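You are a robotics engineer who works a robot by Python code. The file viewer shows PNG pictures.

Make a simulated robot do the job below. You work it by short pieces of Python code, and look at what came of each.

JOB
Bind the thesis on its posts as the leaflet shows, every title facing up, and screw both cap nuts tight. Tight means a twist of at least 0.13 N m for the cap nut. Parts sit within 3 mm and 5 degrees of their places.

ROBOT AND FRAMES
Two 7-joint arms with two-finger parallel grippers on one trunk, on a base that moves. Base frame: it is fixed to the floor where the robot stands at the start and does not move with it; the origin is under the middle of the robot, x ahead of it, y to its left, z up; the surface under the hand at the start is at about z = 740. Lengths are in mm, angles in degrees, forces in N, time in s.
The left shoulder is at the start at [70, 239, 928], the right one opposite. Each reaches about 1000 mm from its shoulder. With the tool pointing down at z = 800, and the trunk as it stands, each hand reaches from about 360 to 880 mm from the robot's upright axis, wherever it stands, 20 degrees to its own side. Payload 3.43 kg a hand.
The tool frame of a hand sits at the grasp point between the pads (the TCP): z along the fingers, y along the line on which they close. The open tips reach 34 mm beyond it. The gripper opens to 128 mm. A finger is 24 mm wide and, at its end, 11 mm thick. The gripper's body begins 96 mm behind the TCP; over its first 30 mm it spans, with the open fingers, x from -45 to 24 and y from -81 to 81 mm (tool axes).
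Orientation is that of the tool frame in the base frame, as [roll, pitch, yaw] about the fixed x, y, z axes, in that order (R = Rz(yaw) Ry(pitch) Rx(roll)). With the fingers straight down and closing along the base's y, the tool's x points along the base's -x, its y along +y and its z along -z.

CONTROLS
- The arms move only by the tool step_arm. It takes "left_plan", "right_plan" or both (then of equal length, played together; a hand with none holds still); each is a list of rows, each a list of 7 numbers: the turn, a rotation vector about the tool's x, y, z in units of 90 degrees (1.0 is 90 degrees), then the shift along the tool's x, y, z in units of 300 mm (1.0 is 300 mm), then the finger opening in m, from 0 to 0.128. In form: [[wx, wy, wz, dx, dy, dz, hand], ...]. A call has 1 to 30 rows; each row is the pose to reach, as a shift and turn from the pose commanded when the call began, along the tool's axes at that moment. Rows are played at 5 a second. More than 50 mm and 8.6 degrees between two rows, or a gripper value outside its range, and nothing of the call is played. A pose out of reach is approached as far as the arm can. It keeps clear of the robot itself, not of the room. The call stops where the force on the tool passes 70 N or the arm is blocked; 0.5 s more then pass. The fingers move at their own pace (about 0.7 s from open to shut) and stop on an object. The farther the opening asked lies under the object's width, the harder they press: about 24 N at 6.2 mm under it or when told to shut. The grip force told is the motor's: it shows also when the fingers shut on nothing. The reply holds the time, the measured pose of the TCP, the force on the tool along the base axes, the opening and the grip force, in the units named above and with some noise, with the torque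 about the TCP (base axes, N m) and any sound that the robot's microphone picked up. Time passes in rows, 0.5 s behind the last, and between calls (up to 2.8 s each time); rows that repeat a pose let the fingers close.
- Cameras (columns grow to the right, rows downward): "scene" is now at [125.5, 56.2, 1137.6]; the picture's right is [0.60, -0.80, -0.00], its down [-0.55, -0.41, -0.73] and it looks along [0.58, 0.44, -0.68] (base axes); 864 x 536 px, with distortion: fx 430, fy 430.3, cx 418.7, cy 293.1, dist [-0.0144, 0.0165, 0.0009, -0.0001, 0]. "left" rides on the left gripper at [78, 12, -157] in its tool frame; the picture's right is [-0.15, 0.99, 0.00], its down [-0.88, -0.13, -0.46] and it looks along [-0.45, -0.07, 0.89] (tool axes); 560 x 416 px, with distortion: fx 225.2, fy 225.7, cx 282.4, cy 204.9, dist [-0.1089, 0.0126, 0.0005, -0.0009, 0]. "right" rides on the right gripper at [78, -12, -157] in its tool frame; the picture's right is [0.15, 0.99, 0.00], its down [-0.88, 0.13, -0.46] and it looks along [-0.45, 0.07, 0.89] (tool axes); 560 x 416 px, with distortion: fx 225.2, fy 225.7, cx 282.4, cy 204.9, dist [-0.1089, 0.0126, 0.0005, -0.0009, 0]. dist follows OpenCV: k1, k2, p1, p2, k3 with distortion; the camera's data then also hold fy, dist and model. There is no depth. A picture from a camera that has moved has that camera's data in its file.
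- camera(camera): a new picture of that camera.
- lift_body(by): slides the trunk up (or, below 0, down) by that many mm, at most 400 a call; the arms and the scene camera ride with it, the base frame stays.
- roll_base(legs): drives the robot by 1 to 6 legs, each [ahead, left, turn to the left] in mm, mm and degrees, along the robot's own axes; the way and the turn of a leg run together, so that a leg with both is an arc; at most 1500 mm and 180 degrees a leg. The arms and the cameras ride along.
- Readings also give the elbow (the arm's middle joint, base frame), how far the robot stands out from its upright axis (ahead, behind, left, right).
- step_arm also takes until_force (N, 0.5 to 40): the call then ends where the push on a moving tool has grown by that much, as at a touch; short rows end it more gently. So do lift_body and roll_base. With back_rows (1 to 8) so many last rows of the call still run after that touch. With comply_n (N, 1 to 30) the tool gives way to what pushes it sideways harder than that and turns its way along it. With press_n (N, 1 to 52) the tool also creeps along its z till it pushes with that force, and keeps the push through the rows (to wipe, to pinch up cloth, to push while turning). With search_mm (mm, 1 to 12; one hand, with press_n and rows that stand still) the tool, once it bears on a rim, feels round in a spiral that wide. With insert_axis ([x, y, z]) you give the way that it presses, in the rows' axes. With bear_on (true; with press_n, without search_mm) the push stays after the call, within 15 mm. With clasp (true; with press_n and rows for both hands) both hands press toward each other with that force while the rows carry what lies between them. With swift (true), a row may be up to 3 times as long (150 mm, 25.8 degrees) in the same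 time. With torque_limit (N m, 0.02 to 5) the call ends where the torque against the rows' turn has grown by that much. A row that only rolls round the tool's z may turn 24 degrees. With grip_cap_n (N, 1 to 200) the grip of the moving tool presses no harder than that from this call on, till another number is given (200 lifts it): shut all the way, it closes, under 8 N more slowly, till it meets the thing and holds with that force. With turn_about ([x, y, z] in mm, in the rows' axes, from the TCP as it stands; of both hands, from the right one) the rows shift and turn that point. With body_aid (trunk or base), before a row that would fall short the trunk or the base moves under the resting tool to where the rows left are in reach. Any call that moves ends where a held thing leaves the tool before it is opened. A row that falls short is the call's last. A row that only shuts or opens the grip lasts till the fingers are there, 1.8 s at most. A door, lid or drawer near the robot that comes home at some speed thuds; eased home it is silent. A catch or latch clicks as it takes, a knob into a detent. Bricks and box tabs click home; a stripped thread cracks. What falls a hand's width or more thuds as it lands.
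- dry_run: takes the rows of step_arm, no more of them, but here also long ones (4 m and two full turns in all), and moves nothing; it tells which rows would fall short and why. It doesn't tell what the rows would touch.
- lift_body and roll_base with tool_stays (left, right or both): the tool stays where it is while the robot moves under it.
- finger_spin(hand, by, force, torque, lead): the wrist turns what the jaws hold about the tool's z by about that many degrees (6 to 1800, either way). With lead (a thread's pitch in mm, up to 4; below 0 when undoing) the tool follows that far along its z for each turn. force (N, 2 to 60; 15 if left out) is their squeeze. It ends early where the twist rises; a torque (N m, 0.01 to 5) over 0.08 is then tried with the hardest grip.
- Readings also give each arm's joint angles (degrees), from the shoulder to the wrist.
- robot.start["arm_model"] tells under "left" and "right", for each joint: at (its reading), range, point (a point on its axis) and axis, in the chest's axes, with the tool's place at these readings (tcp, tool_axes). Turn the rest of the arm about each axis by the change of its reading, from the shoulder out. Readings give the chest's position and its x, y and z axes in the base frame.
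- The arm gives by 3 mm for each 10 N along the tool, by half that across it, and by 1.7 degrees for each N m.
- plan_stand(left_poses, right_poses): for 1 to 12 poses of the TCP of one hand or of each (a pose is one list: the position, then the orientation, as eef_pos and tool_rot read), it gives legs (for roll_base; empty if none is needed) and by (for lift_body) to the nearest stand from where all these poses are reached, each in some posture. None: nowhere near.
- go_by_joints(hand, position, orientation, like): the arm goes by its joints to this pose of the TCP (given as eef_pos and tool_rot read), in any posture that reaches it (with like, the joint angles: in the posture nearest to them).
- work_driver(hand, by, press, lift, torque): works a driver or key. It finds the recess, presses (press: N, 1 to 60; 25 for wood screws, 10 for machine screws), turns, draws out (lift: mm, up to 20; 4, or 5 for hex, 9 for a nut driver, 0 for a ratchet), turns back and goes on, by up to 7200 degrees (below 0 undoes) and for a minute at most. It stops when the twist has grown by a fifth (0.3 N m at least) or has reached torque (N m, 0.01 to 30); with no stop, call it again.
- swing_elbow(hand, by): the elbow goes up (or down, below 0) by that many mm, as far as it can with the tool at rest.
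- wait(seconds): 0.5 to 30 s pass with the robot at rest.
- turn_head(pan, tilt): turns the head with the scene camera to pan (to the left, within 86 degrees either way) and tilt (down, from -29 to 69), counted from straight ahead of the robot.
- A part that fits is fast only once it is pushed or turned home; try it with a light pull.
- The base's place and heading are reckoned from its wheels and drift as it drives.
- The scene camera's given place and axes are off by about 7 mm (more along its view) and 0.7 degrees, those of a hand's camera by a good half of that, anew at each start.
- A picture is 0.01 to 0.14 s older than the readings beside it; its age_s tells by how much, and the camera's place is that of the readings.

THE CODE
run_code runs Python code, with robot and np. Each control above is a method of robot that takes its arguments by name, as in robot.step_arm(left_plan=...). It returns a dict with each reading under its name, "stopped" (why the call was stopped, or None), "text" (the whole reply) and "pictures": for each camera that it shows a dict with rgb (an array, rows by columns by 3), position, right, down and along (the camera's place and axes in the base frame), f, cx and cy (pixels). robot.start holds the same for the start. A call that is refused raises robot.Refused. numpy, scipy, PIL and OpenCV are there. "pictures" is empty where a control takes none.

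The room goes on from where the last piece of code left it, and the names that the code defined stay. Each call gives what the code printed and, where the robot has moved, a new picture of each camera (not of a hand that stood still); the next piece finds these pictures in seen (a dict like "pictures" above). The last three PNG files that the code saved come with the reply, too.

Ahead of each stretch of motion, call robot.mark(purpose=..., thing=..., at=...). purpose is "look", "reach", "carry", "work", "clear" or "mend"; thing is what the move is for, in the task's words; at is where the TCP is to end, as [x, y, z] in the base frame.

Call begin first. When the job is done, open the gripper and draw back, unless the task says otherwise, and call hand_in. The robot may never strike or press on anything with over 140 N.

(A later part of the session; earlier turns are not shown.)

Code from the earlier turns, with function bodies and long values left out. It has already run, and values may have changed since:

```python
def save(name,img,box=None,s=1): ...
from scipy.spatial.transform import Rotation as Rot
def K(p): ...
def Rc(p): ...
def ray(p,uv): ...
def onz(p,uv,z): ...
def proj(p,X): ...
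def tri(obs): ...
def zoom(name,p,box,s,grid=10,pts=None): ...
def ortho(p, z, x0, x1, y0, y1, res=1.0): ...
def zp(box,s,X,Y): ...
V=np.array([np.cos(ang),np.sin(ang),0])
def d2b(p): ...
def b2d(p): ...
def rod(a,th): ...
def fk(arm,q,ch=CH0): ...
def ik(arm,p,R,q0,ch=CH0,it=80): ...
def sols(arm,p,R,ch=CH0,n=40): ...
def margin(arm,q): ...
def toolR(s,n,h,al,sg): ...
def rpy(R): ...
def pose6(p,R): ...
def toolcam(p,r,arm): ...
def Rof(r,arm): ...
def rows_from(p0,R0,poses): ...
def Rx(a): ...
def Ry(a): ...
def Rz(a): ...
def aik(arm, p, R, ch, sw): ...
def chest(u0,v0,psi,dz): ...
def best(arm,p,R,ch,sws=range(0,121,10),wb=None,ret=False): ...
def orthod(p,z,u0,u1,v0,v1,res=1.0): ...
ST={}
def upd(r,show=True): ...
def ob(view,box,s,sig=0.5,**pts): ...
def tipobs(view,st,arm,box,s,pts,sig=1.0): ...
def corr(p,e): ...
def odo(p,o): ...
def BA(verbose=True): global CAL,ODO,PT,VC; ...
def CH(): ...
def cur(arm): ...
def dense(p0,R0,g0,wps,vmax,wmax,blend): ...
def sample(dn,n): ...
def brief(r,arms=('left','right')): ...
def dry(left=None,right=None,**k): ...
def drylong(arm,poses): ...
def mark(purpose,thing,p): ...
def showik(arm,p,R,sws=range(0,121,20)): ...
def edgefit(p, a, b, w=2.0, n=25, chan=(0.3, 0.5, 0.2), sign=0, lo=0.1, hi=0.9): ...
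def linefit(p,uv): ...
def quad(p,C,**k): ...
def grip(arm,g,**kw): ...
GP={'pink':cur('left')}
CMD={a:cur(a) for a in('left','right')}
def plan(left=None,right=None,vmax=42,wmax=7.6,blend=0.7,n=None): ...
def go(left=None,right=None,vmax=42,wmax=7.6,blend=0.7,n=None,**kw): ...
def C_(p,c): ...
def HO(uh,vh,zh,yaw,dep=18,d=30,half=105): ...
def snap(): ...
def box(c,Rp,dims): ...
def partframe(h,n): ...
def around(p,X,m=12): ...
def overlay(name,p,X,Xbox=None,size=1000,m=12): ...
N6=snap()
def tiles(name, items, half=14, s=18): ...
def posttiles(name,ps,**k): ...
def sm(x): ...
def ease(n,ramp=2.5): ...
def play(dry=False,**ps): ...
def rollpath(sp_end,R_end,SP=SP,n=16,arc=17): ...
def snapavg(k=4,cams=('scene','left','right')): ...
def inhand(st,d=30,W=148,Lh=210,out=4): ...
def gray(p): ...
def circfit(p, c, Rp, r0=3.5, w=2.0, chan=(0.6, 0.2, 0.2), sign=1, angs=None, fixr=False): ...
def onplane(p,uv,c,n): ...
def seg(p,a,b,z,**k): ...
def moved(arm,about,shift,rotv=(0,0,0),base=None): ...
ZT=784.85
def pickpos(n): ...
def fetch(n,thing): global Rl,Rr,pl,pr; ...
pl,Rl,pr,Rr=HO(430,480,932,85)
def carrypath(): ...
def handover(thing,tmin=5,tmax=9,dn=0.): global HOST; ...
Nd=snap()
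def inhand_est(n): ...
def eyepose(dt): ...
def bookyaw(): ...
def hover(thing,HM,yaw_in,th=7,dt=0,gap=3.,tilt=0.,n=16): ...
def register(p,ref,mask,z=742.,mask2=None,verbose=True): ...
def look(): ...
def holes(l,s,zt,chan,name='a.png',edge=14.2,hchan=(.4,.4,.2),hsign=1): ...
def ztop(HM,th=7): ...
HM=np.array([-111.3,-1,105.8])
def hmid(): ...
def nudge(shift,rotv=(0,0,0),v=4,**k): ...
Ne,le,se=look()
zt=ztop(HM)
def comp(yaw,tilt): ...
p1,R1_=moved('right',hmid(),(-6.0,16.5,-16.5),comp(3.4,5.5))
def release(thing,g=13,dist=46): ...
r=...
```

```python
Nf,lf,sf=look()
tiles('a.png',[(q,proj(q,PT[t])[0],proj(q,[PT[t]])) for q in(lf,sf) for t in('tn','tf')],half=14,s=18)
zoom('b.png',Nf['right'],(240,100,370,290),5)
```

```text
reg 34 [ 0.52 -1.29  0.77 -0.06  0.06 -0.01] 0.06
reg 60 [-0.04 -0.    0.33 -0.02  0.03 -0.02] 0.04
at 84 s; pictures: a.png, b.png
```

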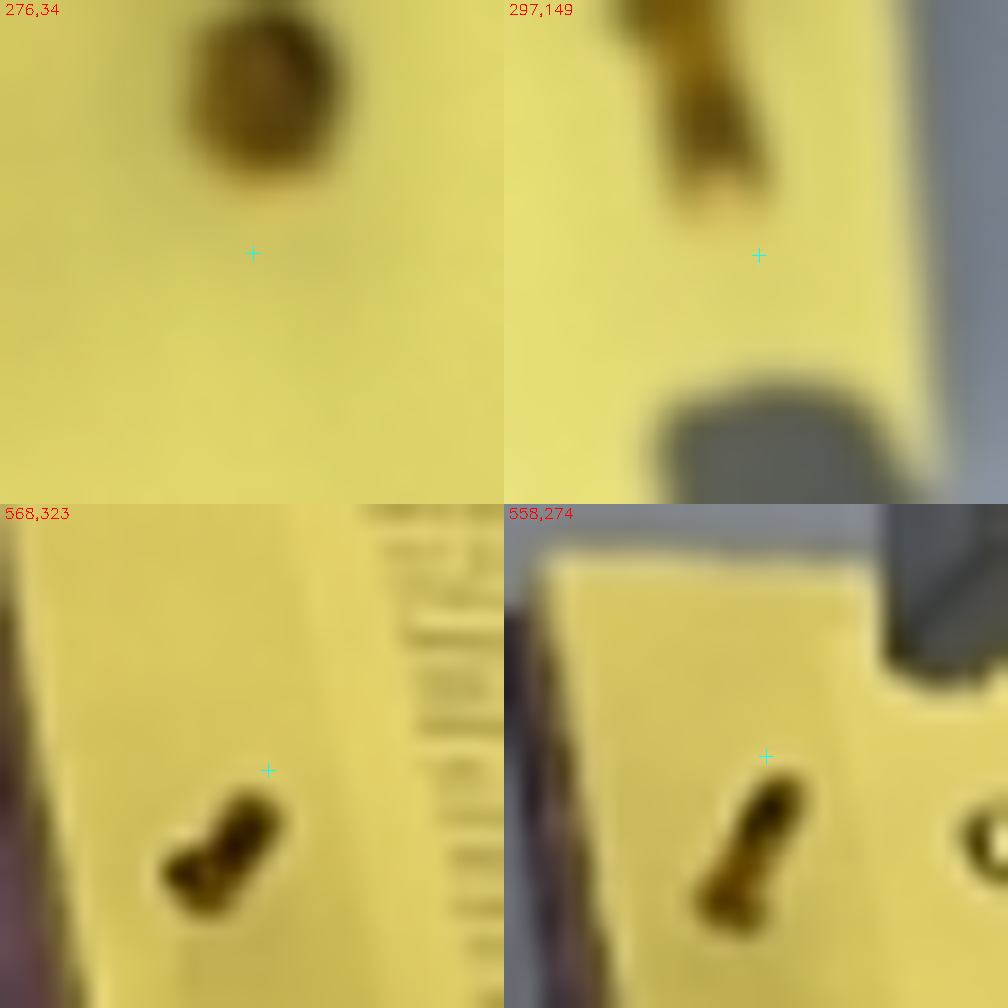

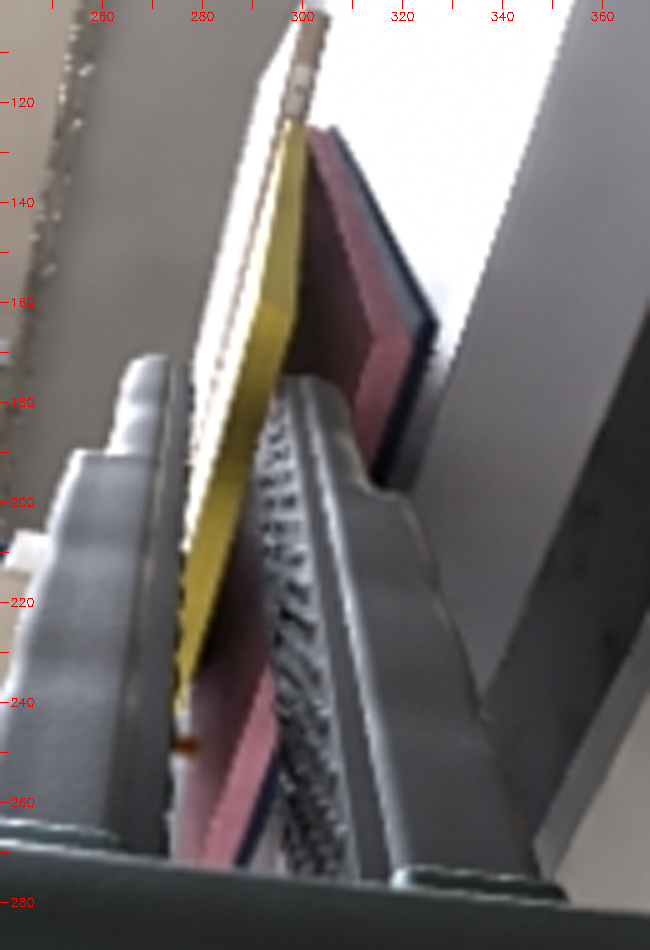

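```python
p,R=CMD['right']; mark('clear','yellow chapter',p-15*V)
r=go(right=[(p-15*V,R,13,6)])
Nf,lf,sf=look()
tiles('a.png',[(q,proj(q,PT[t]-5*V)[0],proj(q,[PT[t]])) for q in(lf,sf) for t in('tn','tf')],half=14,s=18)
zoom('b.png',Nf['right'],(240,100,370,290),5)
```

```text
right joints allow a turn about the tool's z of : [120.0, -260.0]
right t 85.7 uvz [592.59 277.96 768.9 ] F [ 0.3 -0.2  0. ] M [ 0.03 -0.03 -0.01] open 13.6 0.1 q [  12.   41.  -63.   92. -110.  -34.   51.] elb [ 669. -235.  950.]
chest z 1280.4
  err right [ 1.1   1.59 -1.59] [ 0.38  0.3  -0.09]
reg 35 [ 0.39 -1.48  0.74 -0.08  0.07 -0.01] 0.07
reg 59 [ 0.13 -0.19  0.29 -0.02  0.02 -0.02] 0.03
at 86 s; pictures: scene, right, a.png, b.png
```

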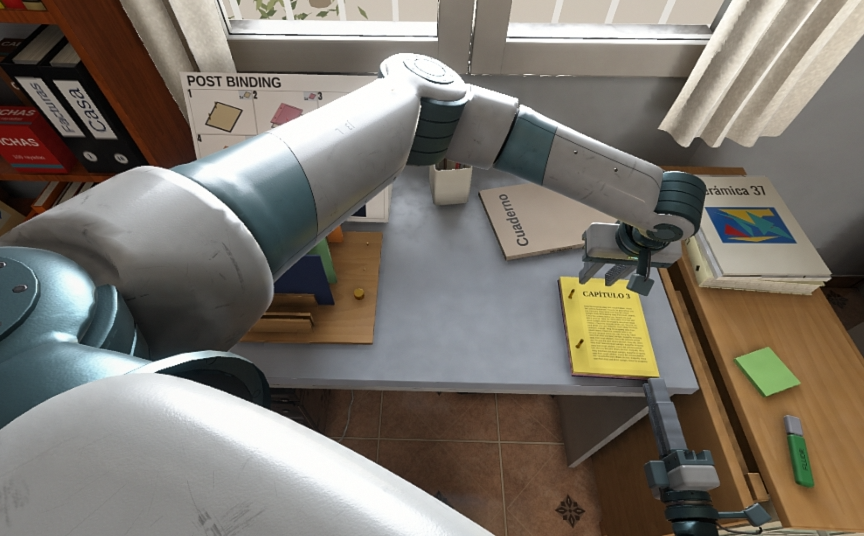

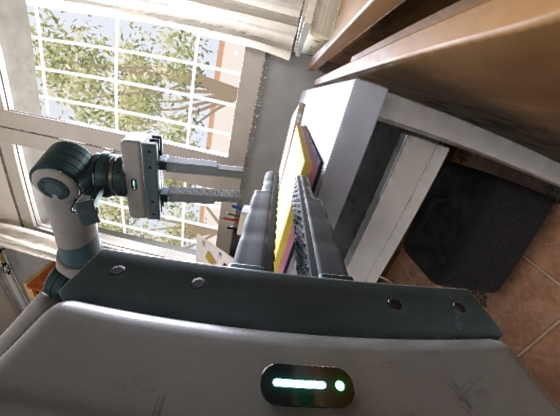

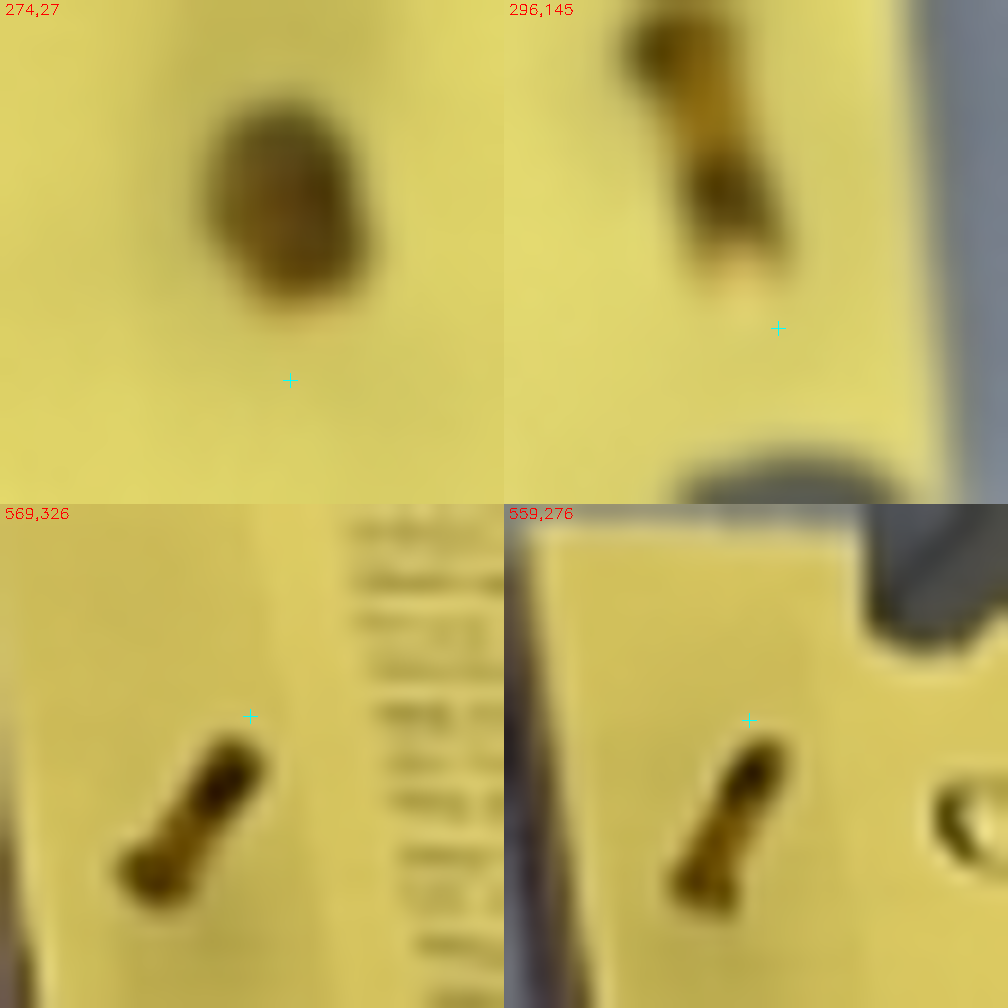

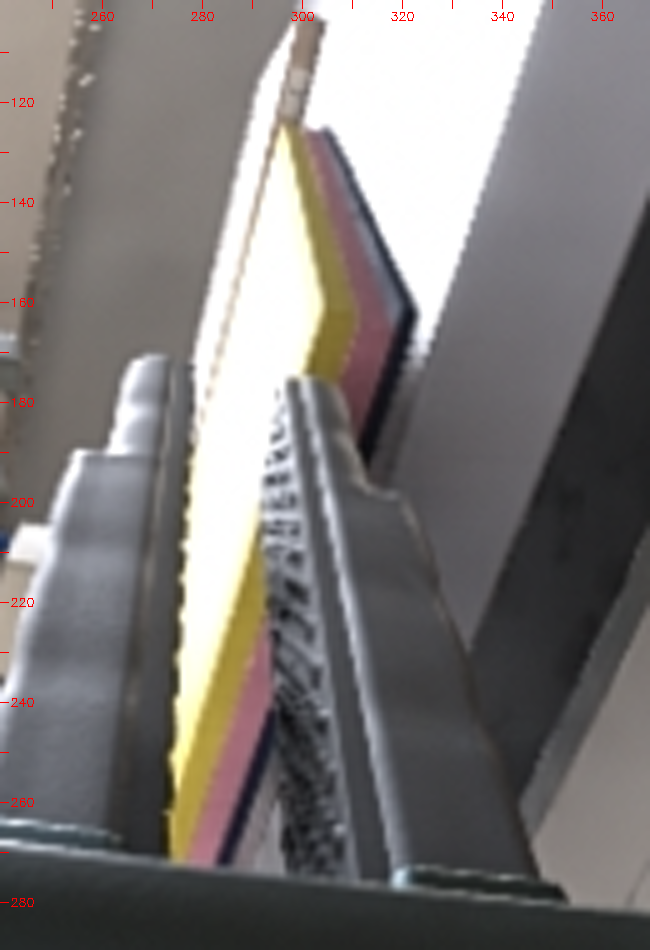

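```python
TN=onz(lf,zp((274,27),18,302,252),ZT)[0]; TF=onz(lf,zp((296,145),18,238,272),ZT)[0]
print(b2d(TN),b2d(TF),np.linalg.norm(TF-TN), b2d(onz(sf,[zp((569,326),18,237,256),zp((559,276),18,261,251)],ZT)),bookyaw())
REF={'left':lf,'scene':sf}
r=fetch('orange','orange chapter')
```

```text
[479.68 382.01 784.85] [482.73 491.69 784.85] 109.72126674334865 [[479.03 381.75 784.85]
 [482.2  491.53 784.85]] -1.5923166136746896
22 every row is in reach
left joints allow a turn about the tool's z of : [100.0, -240.0]
right joints allow a turn about the tool's z of : [290.0, -110.0]
left t 91.4 uvz [-95.25 632.35 882.3 ] F [ 0.8  0.3 -0.5] M [0.04 0.01 0.03] open 44.8 0.0 q [  87.   84. -115.   87.  112.  -52.  -66.] elb [-321.  370. 1263.]
right t 91.4 uvz [413.71 310.69 901.4 ] F [-0.3  0.3 -0.1] M [ 0.01 -0.02  0.01] open 40.4 0.1 q [   7.   27.  -63.  119.  -64.  -41. -100.] elb [ 581. -205.  889.]
chest z 1279.2
  err left [ 2.86 -0.26  0.24] [-0.28 -0.   -0.28]
  err right [-1.56 -0.95 -0.6 ] [ 0.26  0.16 -0.2 ]
at 91 s; pictures: scene, right, left
```

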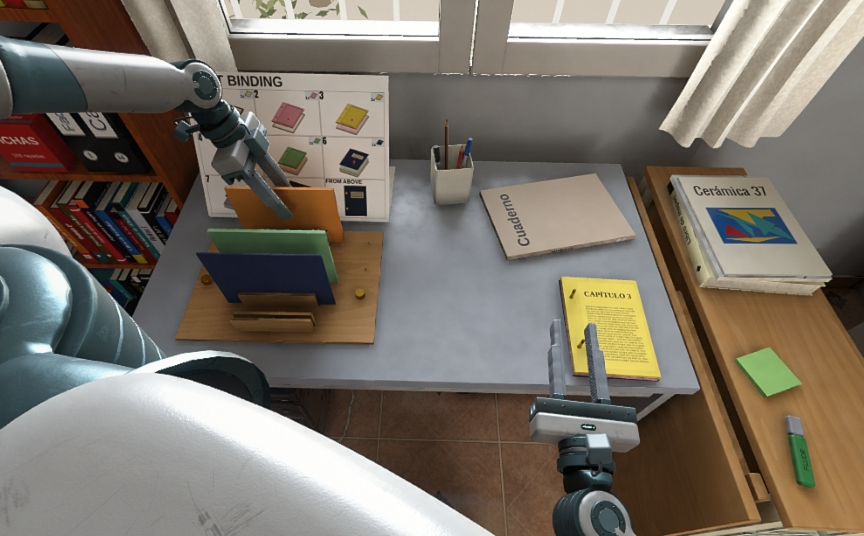

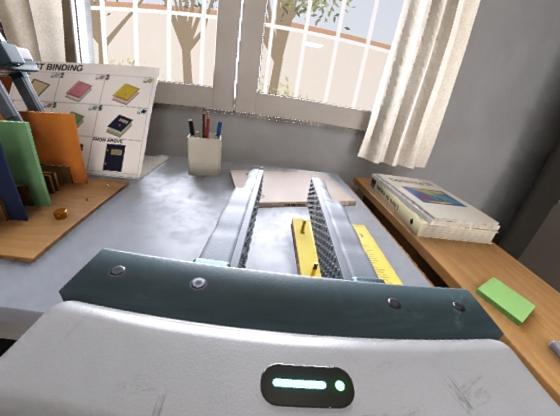

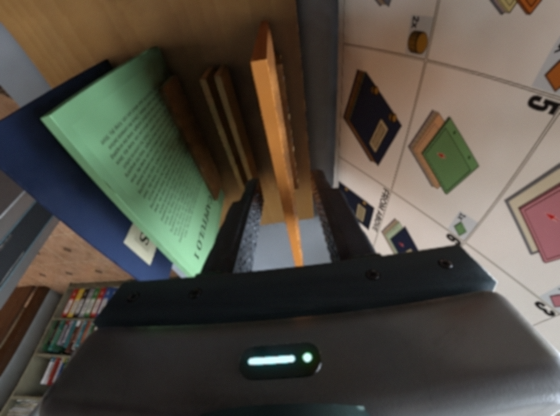

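```python
S_n2=seen['scene']
r=grip('left',0); GP['orange']=cur('left')
if 5<ST['left_opening']<9:
    mark('carry','orange chapter',pl)
    r=go(left=carrypath(),wmax=7.2)
```

```text
left_mean force : [0.2, 0.75, -0.11]
right_mean force : [-0.13, -0.15, -0.15]
left joints allow a turn about the tool's z of : [100.0, -240.0]
left t 92.3 uvz [-95.24 632.49 881.9 ] F [0.6 1.8 0.1] M [ 0.15 -0.01  0.07] open 6.8 23.8 q [  87.   84. -115.   88.  111.  -52.  -66.] elb [-325.  362. 1263.]
right t 92.3 uvz [413.35 311.3  902.1 ] F [-0.2 -0.8  0.4] M [ 0.01 -0.01 -0.02] open 40.4 0.0 q [   7.   27.  -63.  119.  -64.  -41. -100.] elb [ 583. -206.  891.]
chest z 1279.1
left joints allow a turn about the tool's z of : [290.0, -90.0]
left t 98.4 uvz [429.84 476.87 912.2 ] F [ 0.6 -0.3 -1.7] M [-0.03  0.   -0.03] open 6.8 23.1 q [  84.   21. -104.  100.   62.  -82.  112.] elb [ 112.  490. 1227.]
chest z 1281.4
  err left [ 0.1  -0.14 -1.8 ] [-0.22 -0.17 -0.17]
at 98 s; pictures: scene, right, left
```

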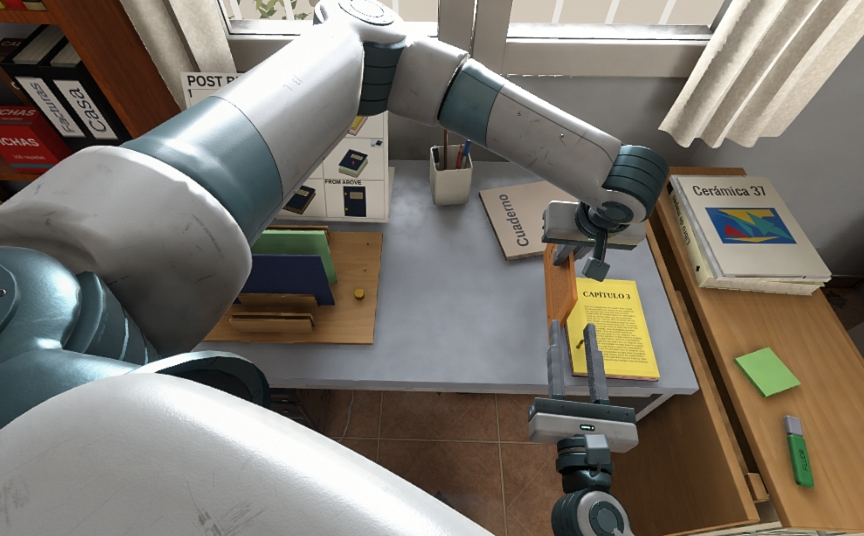

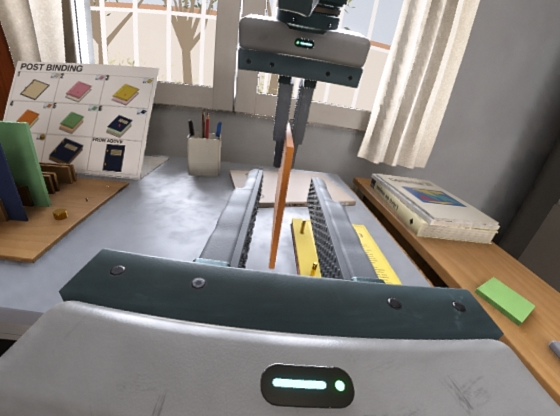

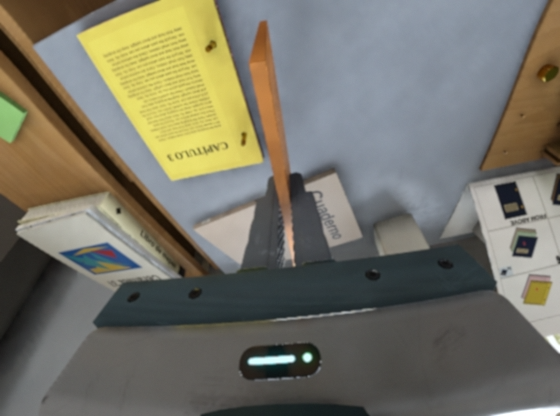

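```python
mark('reach','orange chapter',pr)
r=upd(robot.swing_elbow(hand='right',by=90),False); brief(r,['right'])
p,R=cur('right'); print(b2d(p-CMD['right'][0]),np.degrees(Rot.from_matrix(R@CMD['right'][1].T).as_rotvec()))
if np.linalg.norm(p-CMD['right'][0])<4:
    ok=handover('orange chapter',dn=-0.6); print(ok)
    Ng=snap()
    save('a.png',np.hstack([p['rgb'][110:240,255:325] for p in(N6['right'],Nd['right'],Ng['right'])]),None,7)
    HM,RP=inhand_est('orange'); print(HM,np.degrees(np.arctan2(RP[0,1],RP[2,1])))
```

```text
right t 100.3 uvz [414.66 310.94 901.8 ] F [-0.   0.9  1.1] M [0.   0.01 0.01] open 40.4 0.1 q [  40.   30. -106.  119.  -61.  -74.  -81.] elb [693. -60. 979.]
chest z 1279.6
[-0.61 -0.7  -0.2 ] [ 0.5  -0.07  0.1 ]
right joints allow a turn about the tool's z of : [360.0, -120.0]
right t 102.4 uvz [421.39 371.52 902.1 ] F [-0.5 -0.7 -0.7] M [0.   0.   0.01] open 26.6 0.1 q [  44.   26. -103.  112.  -56.  -71.  -78.] elb [687. -22. 987.]
chest z 1279.2
  err right [0.29 0.16 0.1 ] [ 0.38  0.32 -0.2 ]
left_mean force : [0.41, -0.32, -1.73]
right_mean force : [0.02, 0.28, 0.01]
right joints allow a turn about the tool's z of : [360.0, -120.0]
left t 103.0 uvz [429.64 476.96 912.1 ] F [ 0.2  0.4 -1.7] M [-0.05  0.04  0.04] open 6.9 24.4 q [  84.   21. -104.  100.   62.  -82.  112.] elb [ 112.  490. 1227.]
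right t 103.0 uvz [420.65 371.96 902.5 ] F [-0.   0.2  0. ] M [ 0.02 -0.02  0.  ] open 6.6 24.6 q [  44.   26. -103.  112.  -56.  -71.  -78.] elb [685. -21. 990.]
chest z 1279.2
left_mean force : [0.3, -0.38, -1.03]
right_mean force : [-0.04, -0.02, 0.09]
left joints allow a turn about the tool's z of : [290.0, -90.0]
left t 103.6 uvz [429.36 476.99 912.2 ] F [ 0.4 -0.5 -0.4] M [0.02 0.   0.  ] open 35.8 0.0 q [  84.   21. -104.  100.   62.  -82.  112.] elb [ 112.  490. 1227.]
right t 103.6 uvz [420.82 372.22 902.5 ] F [-0.7 -0.7 -0.1] M [-0.16 -0.   -0.01] open 6.6 24.1 q [  44.   26. -103.  113.  -56.  -71.  -79.] elb [686. -23. 991.]
chest z 1279.2
left joints allow a turn about the tool's z of : [290.0, -80.0]
left t 105.1 uvz [428.95 477.18 977.9 ] F [ 0.3 -0.7 -0.7] M [ 0.01 -0.01  0.  ] open 35.8 0.0 q [  89.   22. -101.  104.   68.  -86.  111.] elb [ 104.  500. 1270.]
chest z 1280.7
  err left [-0.79  0.17 -2.1 ] [-0.08  0.2  -0.03]
True
[-110.75    0.45  104.56] -0.4783813735775982
at 105 s; pictures: scene, right, left, a.png
```

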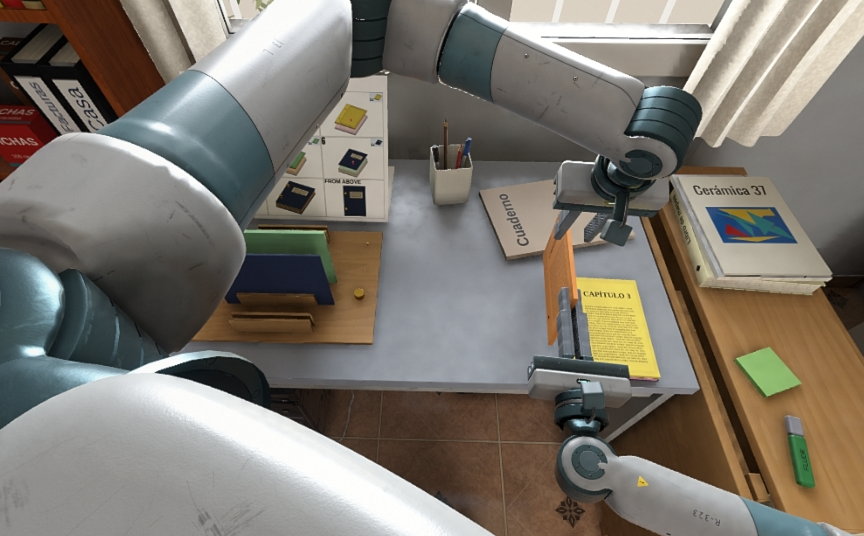

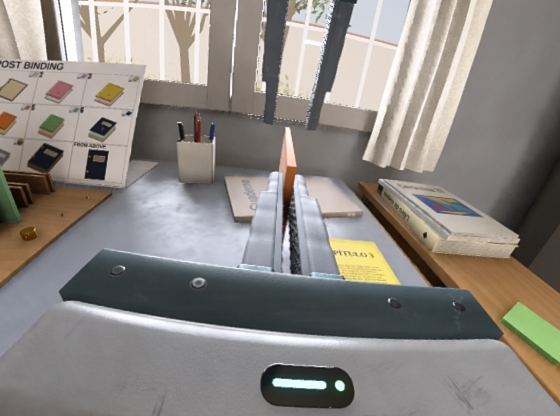

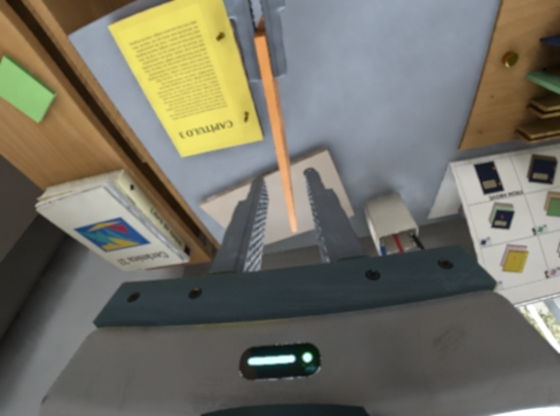

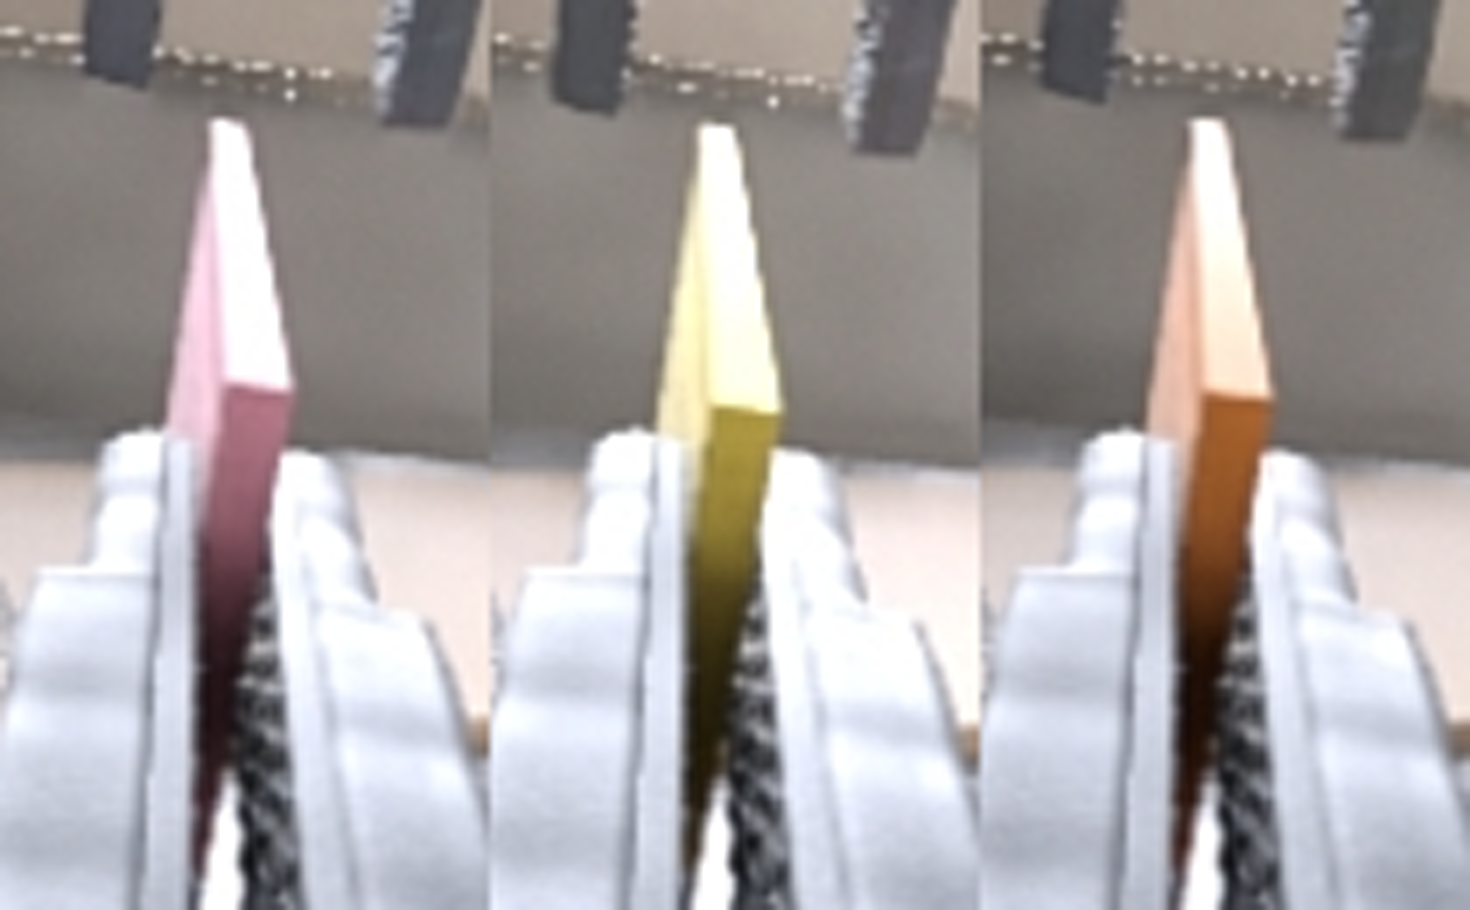

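```python
HM=np.array([-110.5,-1,104.0])
r=hover('orange chapter',HM,0.75,dt=-1.5)
Ne,le,se=look(); zt=ztop(HM); print(zt)
fits=holes(le,se,zt,(1,0,-1),hchan=(.7,.3,0))
```

```text
every row is in reach [13. 16. 21. 40. 60. 76. 81. 79. 69. 56. 42. 30. 25. 27. 33. 35.]
left joints allow a turn about the tool's z of : [280.0, -120.0]
right joints allow a turn about the tool's z of : [120.0, -220.0]
right t 109.6 uvz [587.21 329.18 792.  ] F [0.5 0.4 0. ] M [-0.17 -0.06 -0.02] open 6.6 23.8 q [ 33.  40. -90.  93. -84. -48.  44.] elb [ 721. -143.  990.]
left t 109.6 uvz [505.46 482.88 864.4 ] F [0.1 0.1 0.5] M [ 0.02  0.   -0.03] open 35.8 0.0 q [  79.   11. -104.   82.   62.  -77.  106.] elb [ 178.  461. 1192.]
chest z 1279.8
  err right [-1.13  0.3   1.65] [ 0.1  -0.    0.09]
  err left [ 0.46  0.08 -0.36] [ 0.1   0.03 -0.03]
reg 45 [-0.58  0.37  0.23 -0.09  0.02 -0.02] 0.07
reg 66 [-0.03  0.08  0.59 -0.01  0.04 -0.04] 0.07
796.6815126269667
hole-post [-0.34  2.69] (3.5, 0.05)
hole-post [-0.71  1.82] (3.5, 0.23)
spine: yaw err 0.10 deg, offset -0.25 mm 25
at 110 s; pictures: scene, right, left, a.png
```

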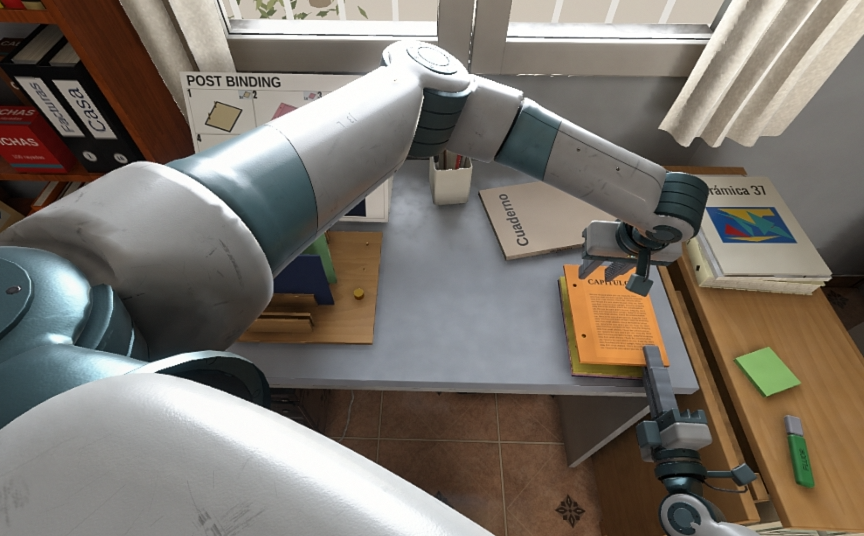

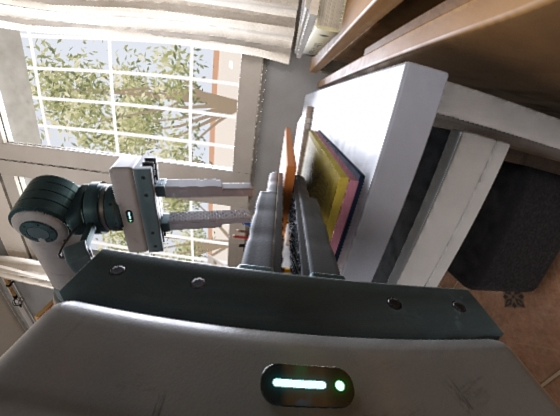

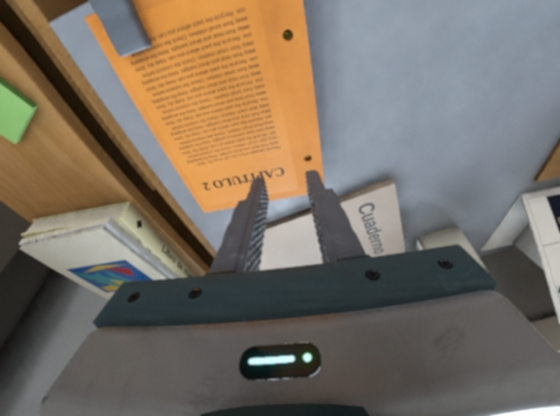

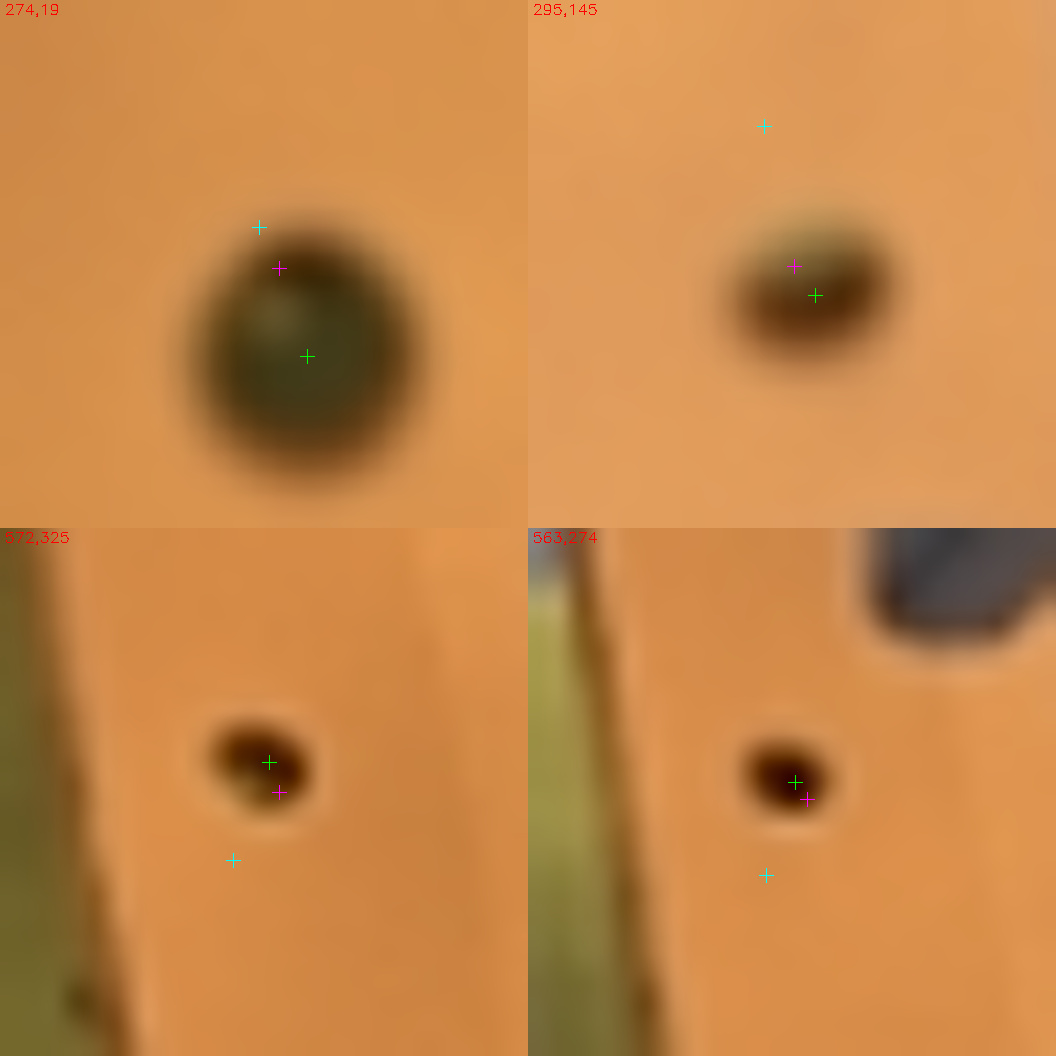

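```python
HM=np.array([-110.5,-1,106.2])
r=nudge((0.2,-2.6,-2.3),(0,0,-0.12))
Ne,le,se=look(); zt=ztop(HM); print(zt)
fits=holes(le,se,zt,(1,0,-1),hchan=(.7,.3,0))
def errs(fits): return np.array([b2d(f-T)[:2] for f,T in zip(fits,(TN,TF))])
E=errs(fits)
if abs(E[:,0]).max()<0.9 and abs(E[0,1])<1.0:
    r=nudge((-E[:,0].mean()*0.5,-E[0,1]*0.9,-9.5),v=3,until_force=2.5)
    Ne,le,se=look(); zt=ztop(HM); print(zt)
    fits=holes(le,se,zt,(1,0,-1),'b.png',hchan=(.7,.3,0))
```

```text
right joints allow a turn about the tool's z of : [120.0, -220.0]
right t 110.7 uvz [587.76 326.42 787.8 ] F [-0.6  0.3  0.1] M [-0.19 -0.07  0.  ] open 6.6 23.8 q [ 33.  40. -91.  92. -85. -48.  45.] elb [ 719. -144.  989.]
chest z 1279.8
  err right [-0.55  0.36 -0.25] [ 0.1  -0.    0.21]
reg 47 [-0.49  0.4   0.31 -0.07  0.03 -0.03] 0.07
reg 67 [-0.13  0.06  0.78 -0.01  0.05 -0.04] 0.08
792.4853523493716
hole-post [ 0.25 -0.21] (3.5, 0.08)
hole-post [ 0.07 -1.12] (3.5, 0.1)
spine: yaw err 0.13 deg, offset 0.39 mm 25
right joints allow a turn about the tool's z of : [120.0, -220.0]
right t 112.1 uvz [588.1  326.95 779.8 ] F [-0.6 -0.2  0.2] M [-0.14 -0.08 -0.01] open 6.6 23.4 q [ 32.  40. -91.  91. -86. -48.  46.] elb [ 716. -145.  984.]
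chest z 1279.8
  err right [-0.12  0.71  1.25] [ 0.1  -0.1   0.11]
reg 45 [-0.48  0.31  0.34 -0.09  0.04 -0.03] 0.07
reg 68 [-0.07  0.17  0.77 -0.01  0.05 -0.04] 0.08
784.2924917595454
hole-post [0.33 0.14] (3.5, 0.14)
hole-post [ 0.07 -0.71] (3.5, 0.15)
spine: yaw err 0.15 deg, offset 0.44 mm 25
at 112 s; pictures: scene, right, a.png, b.png
```

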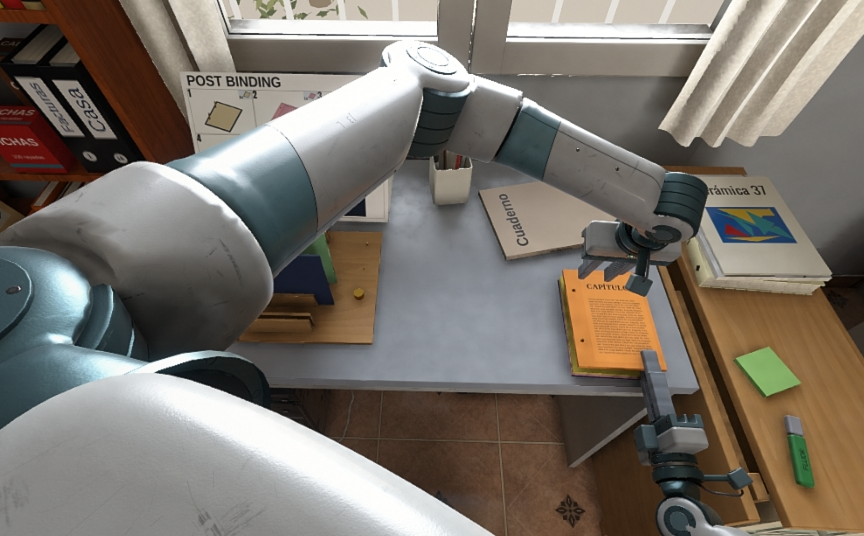

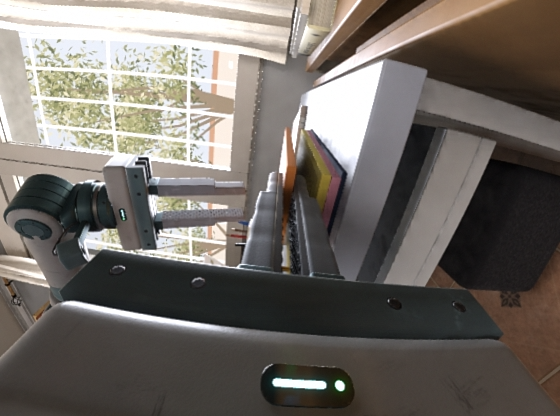

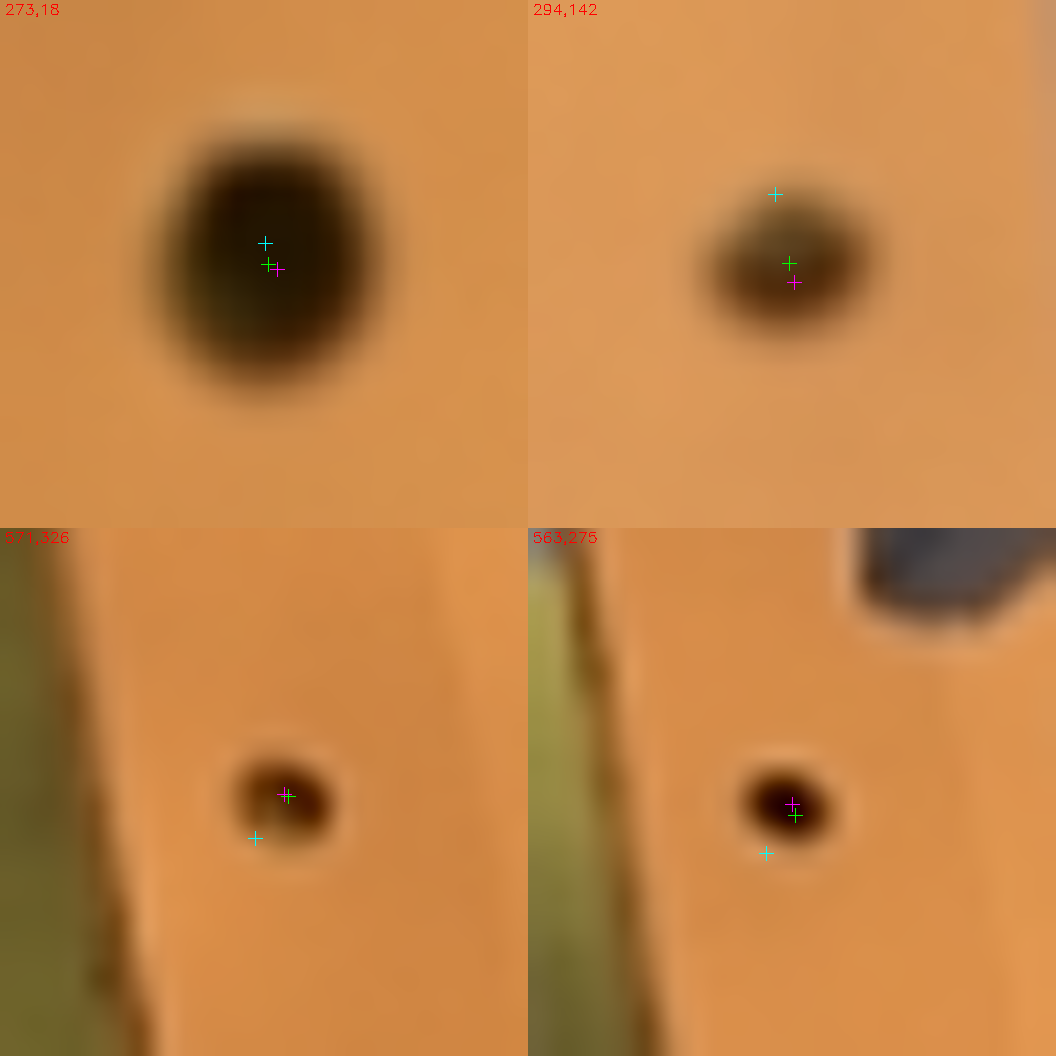

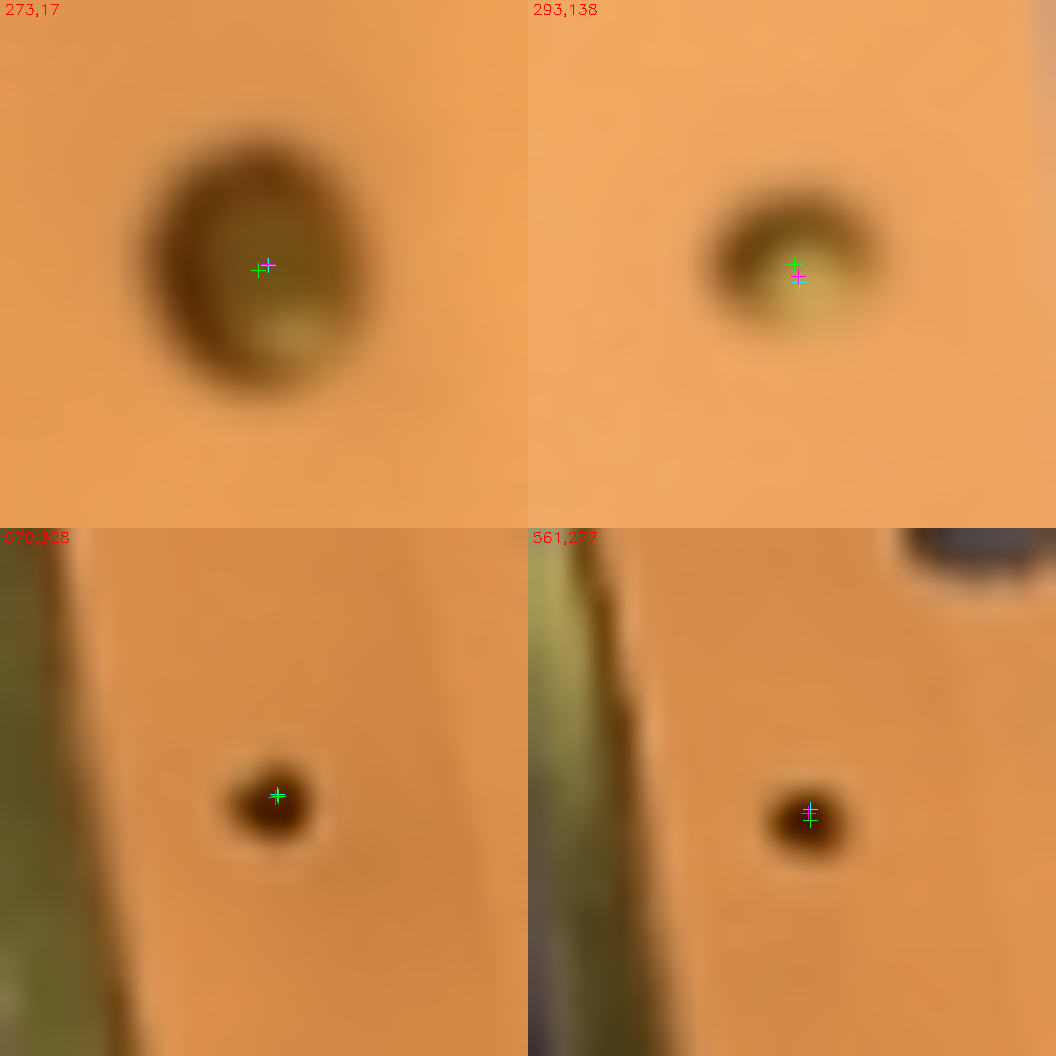

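```python
p1,R1_=moved('right',hmid(),(-0.3,6.0,-11.7),comp(2.0,5.5)); print(b2d(p1))
mark('carry','orange chapter',p1)
r=go(right=[(p1,R1_,0,4)],wmax=2,until_force=8)
if not r['stopped']: r=release('orange chapter',dist=60)
Nf,lf,sf=look()
tiles('a.png',[(q,proj(q,PT[t])[0],proj(q,[PT[t]])) for q in(lf,sf) for t in('tn','tf')],half=14,s=18)
zoom('b.png',Nf['right'],(240,100,370,290),5)
```

```text
[591.3  336.03 777.41]
right joints allow a turn about the tool's z of : [120.0, -210.0]
right t 113.7 uvz [590.45 335.52 777.6 ] F [-0.1 -2.7  0.4] M [0.04 0.1  0.03] open 6.6 24.1 q [ 34.  39. -92.  89. -88. -47.  45.] elb [ 718. -138.  990.]
chest z 1279.8
  err right [-0.85 -0.51  0.19] [ 0.08  0.5  -0.28]
left_mean force : [-0.05, 0.1, 0.06]
right_mean force : [-1.05, -1.61, 0.08]
right joints allow a turn about the tool's z of : [120.0, -210.0]
left t 114.2 uvz [505.95 482.75 863.3 ] F [-0.1 -0.8 -0.7] M [-0.01 -0.05 -0.01] open 35.8 0.2 q [  79.   11. -104.   82.   62.  -77.  106.] elb [ 177.  465. 1193.]
right t 114.2 uvz [589.66 336.67 777.1 ] F [-0.5 -0.  -2. ] M [-0.   -0.01 -0.01] open 13.9 0.6 q [ 34.  39. -91.  89. -88. -47.  44.] elb [ 718. -133.  985.]
chest z 1279.8
right joints allow a turn about the tool's z of : [120.0, -210.0]
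right t 116.6 uvz [591.28 277.03 778.  ] F [-0.3  0.3  0. ] M [ 0.03 -0.01 -0.02] open 13.4 0.1 q [ 31.  45. -93.  94. -91. -51.  44.] elb [ 729. -175.  996.]
chest z 1280.7
  err right [-0.02  1.01  0.59] [-0.02  0.   -0.19]
reg 44 [-0.51  0.31  0.36 -0.09  0.03 -0.03] 0.07
reg 68 [-0.03  0.24  0.38  0.    0.03 -0.02] 0.06
at 117 s; pictures: scene, right, a.png, b.png
```

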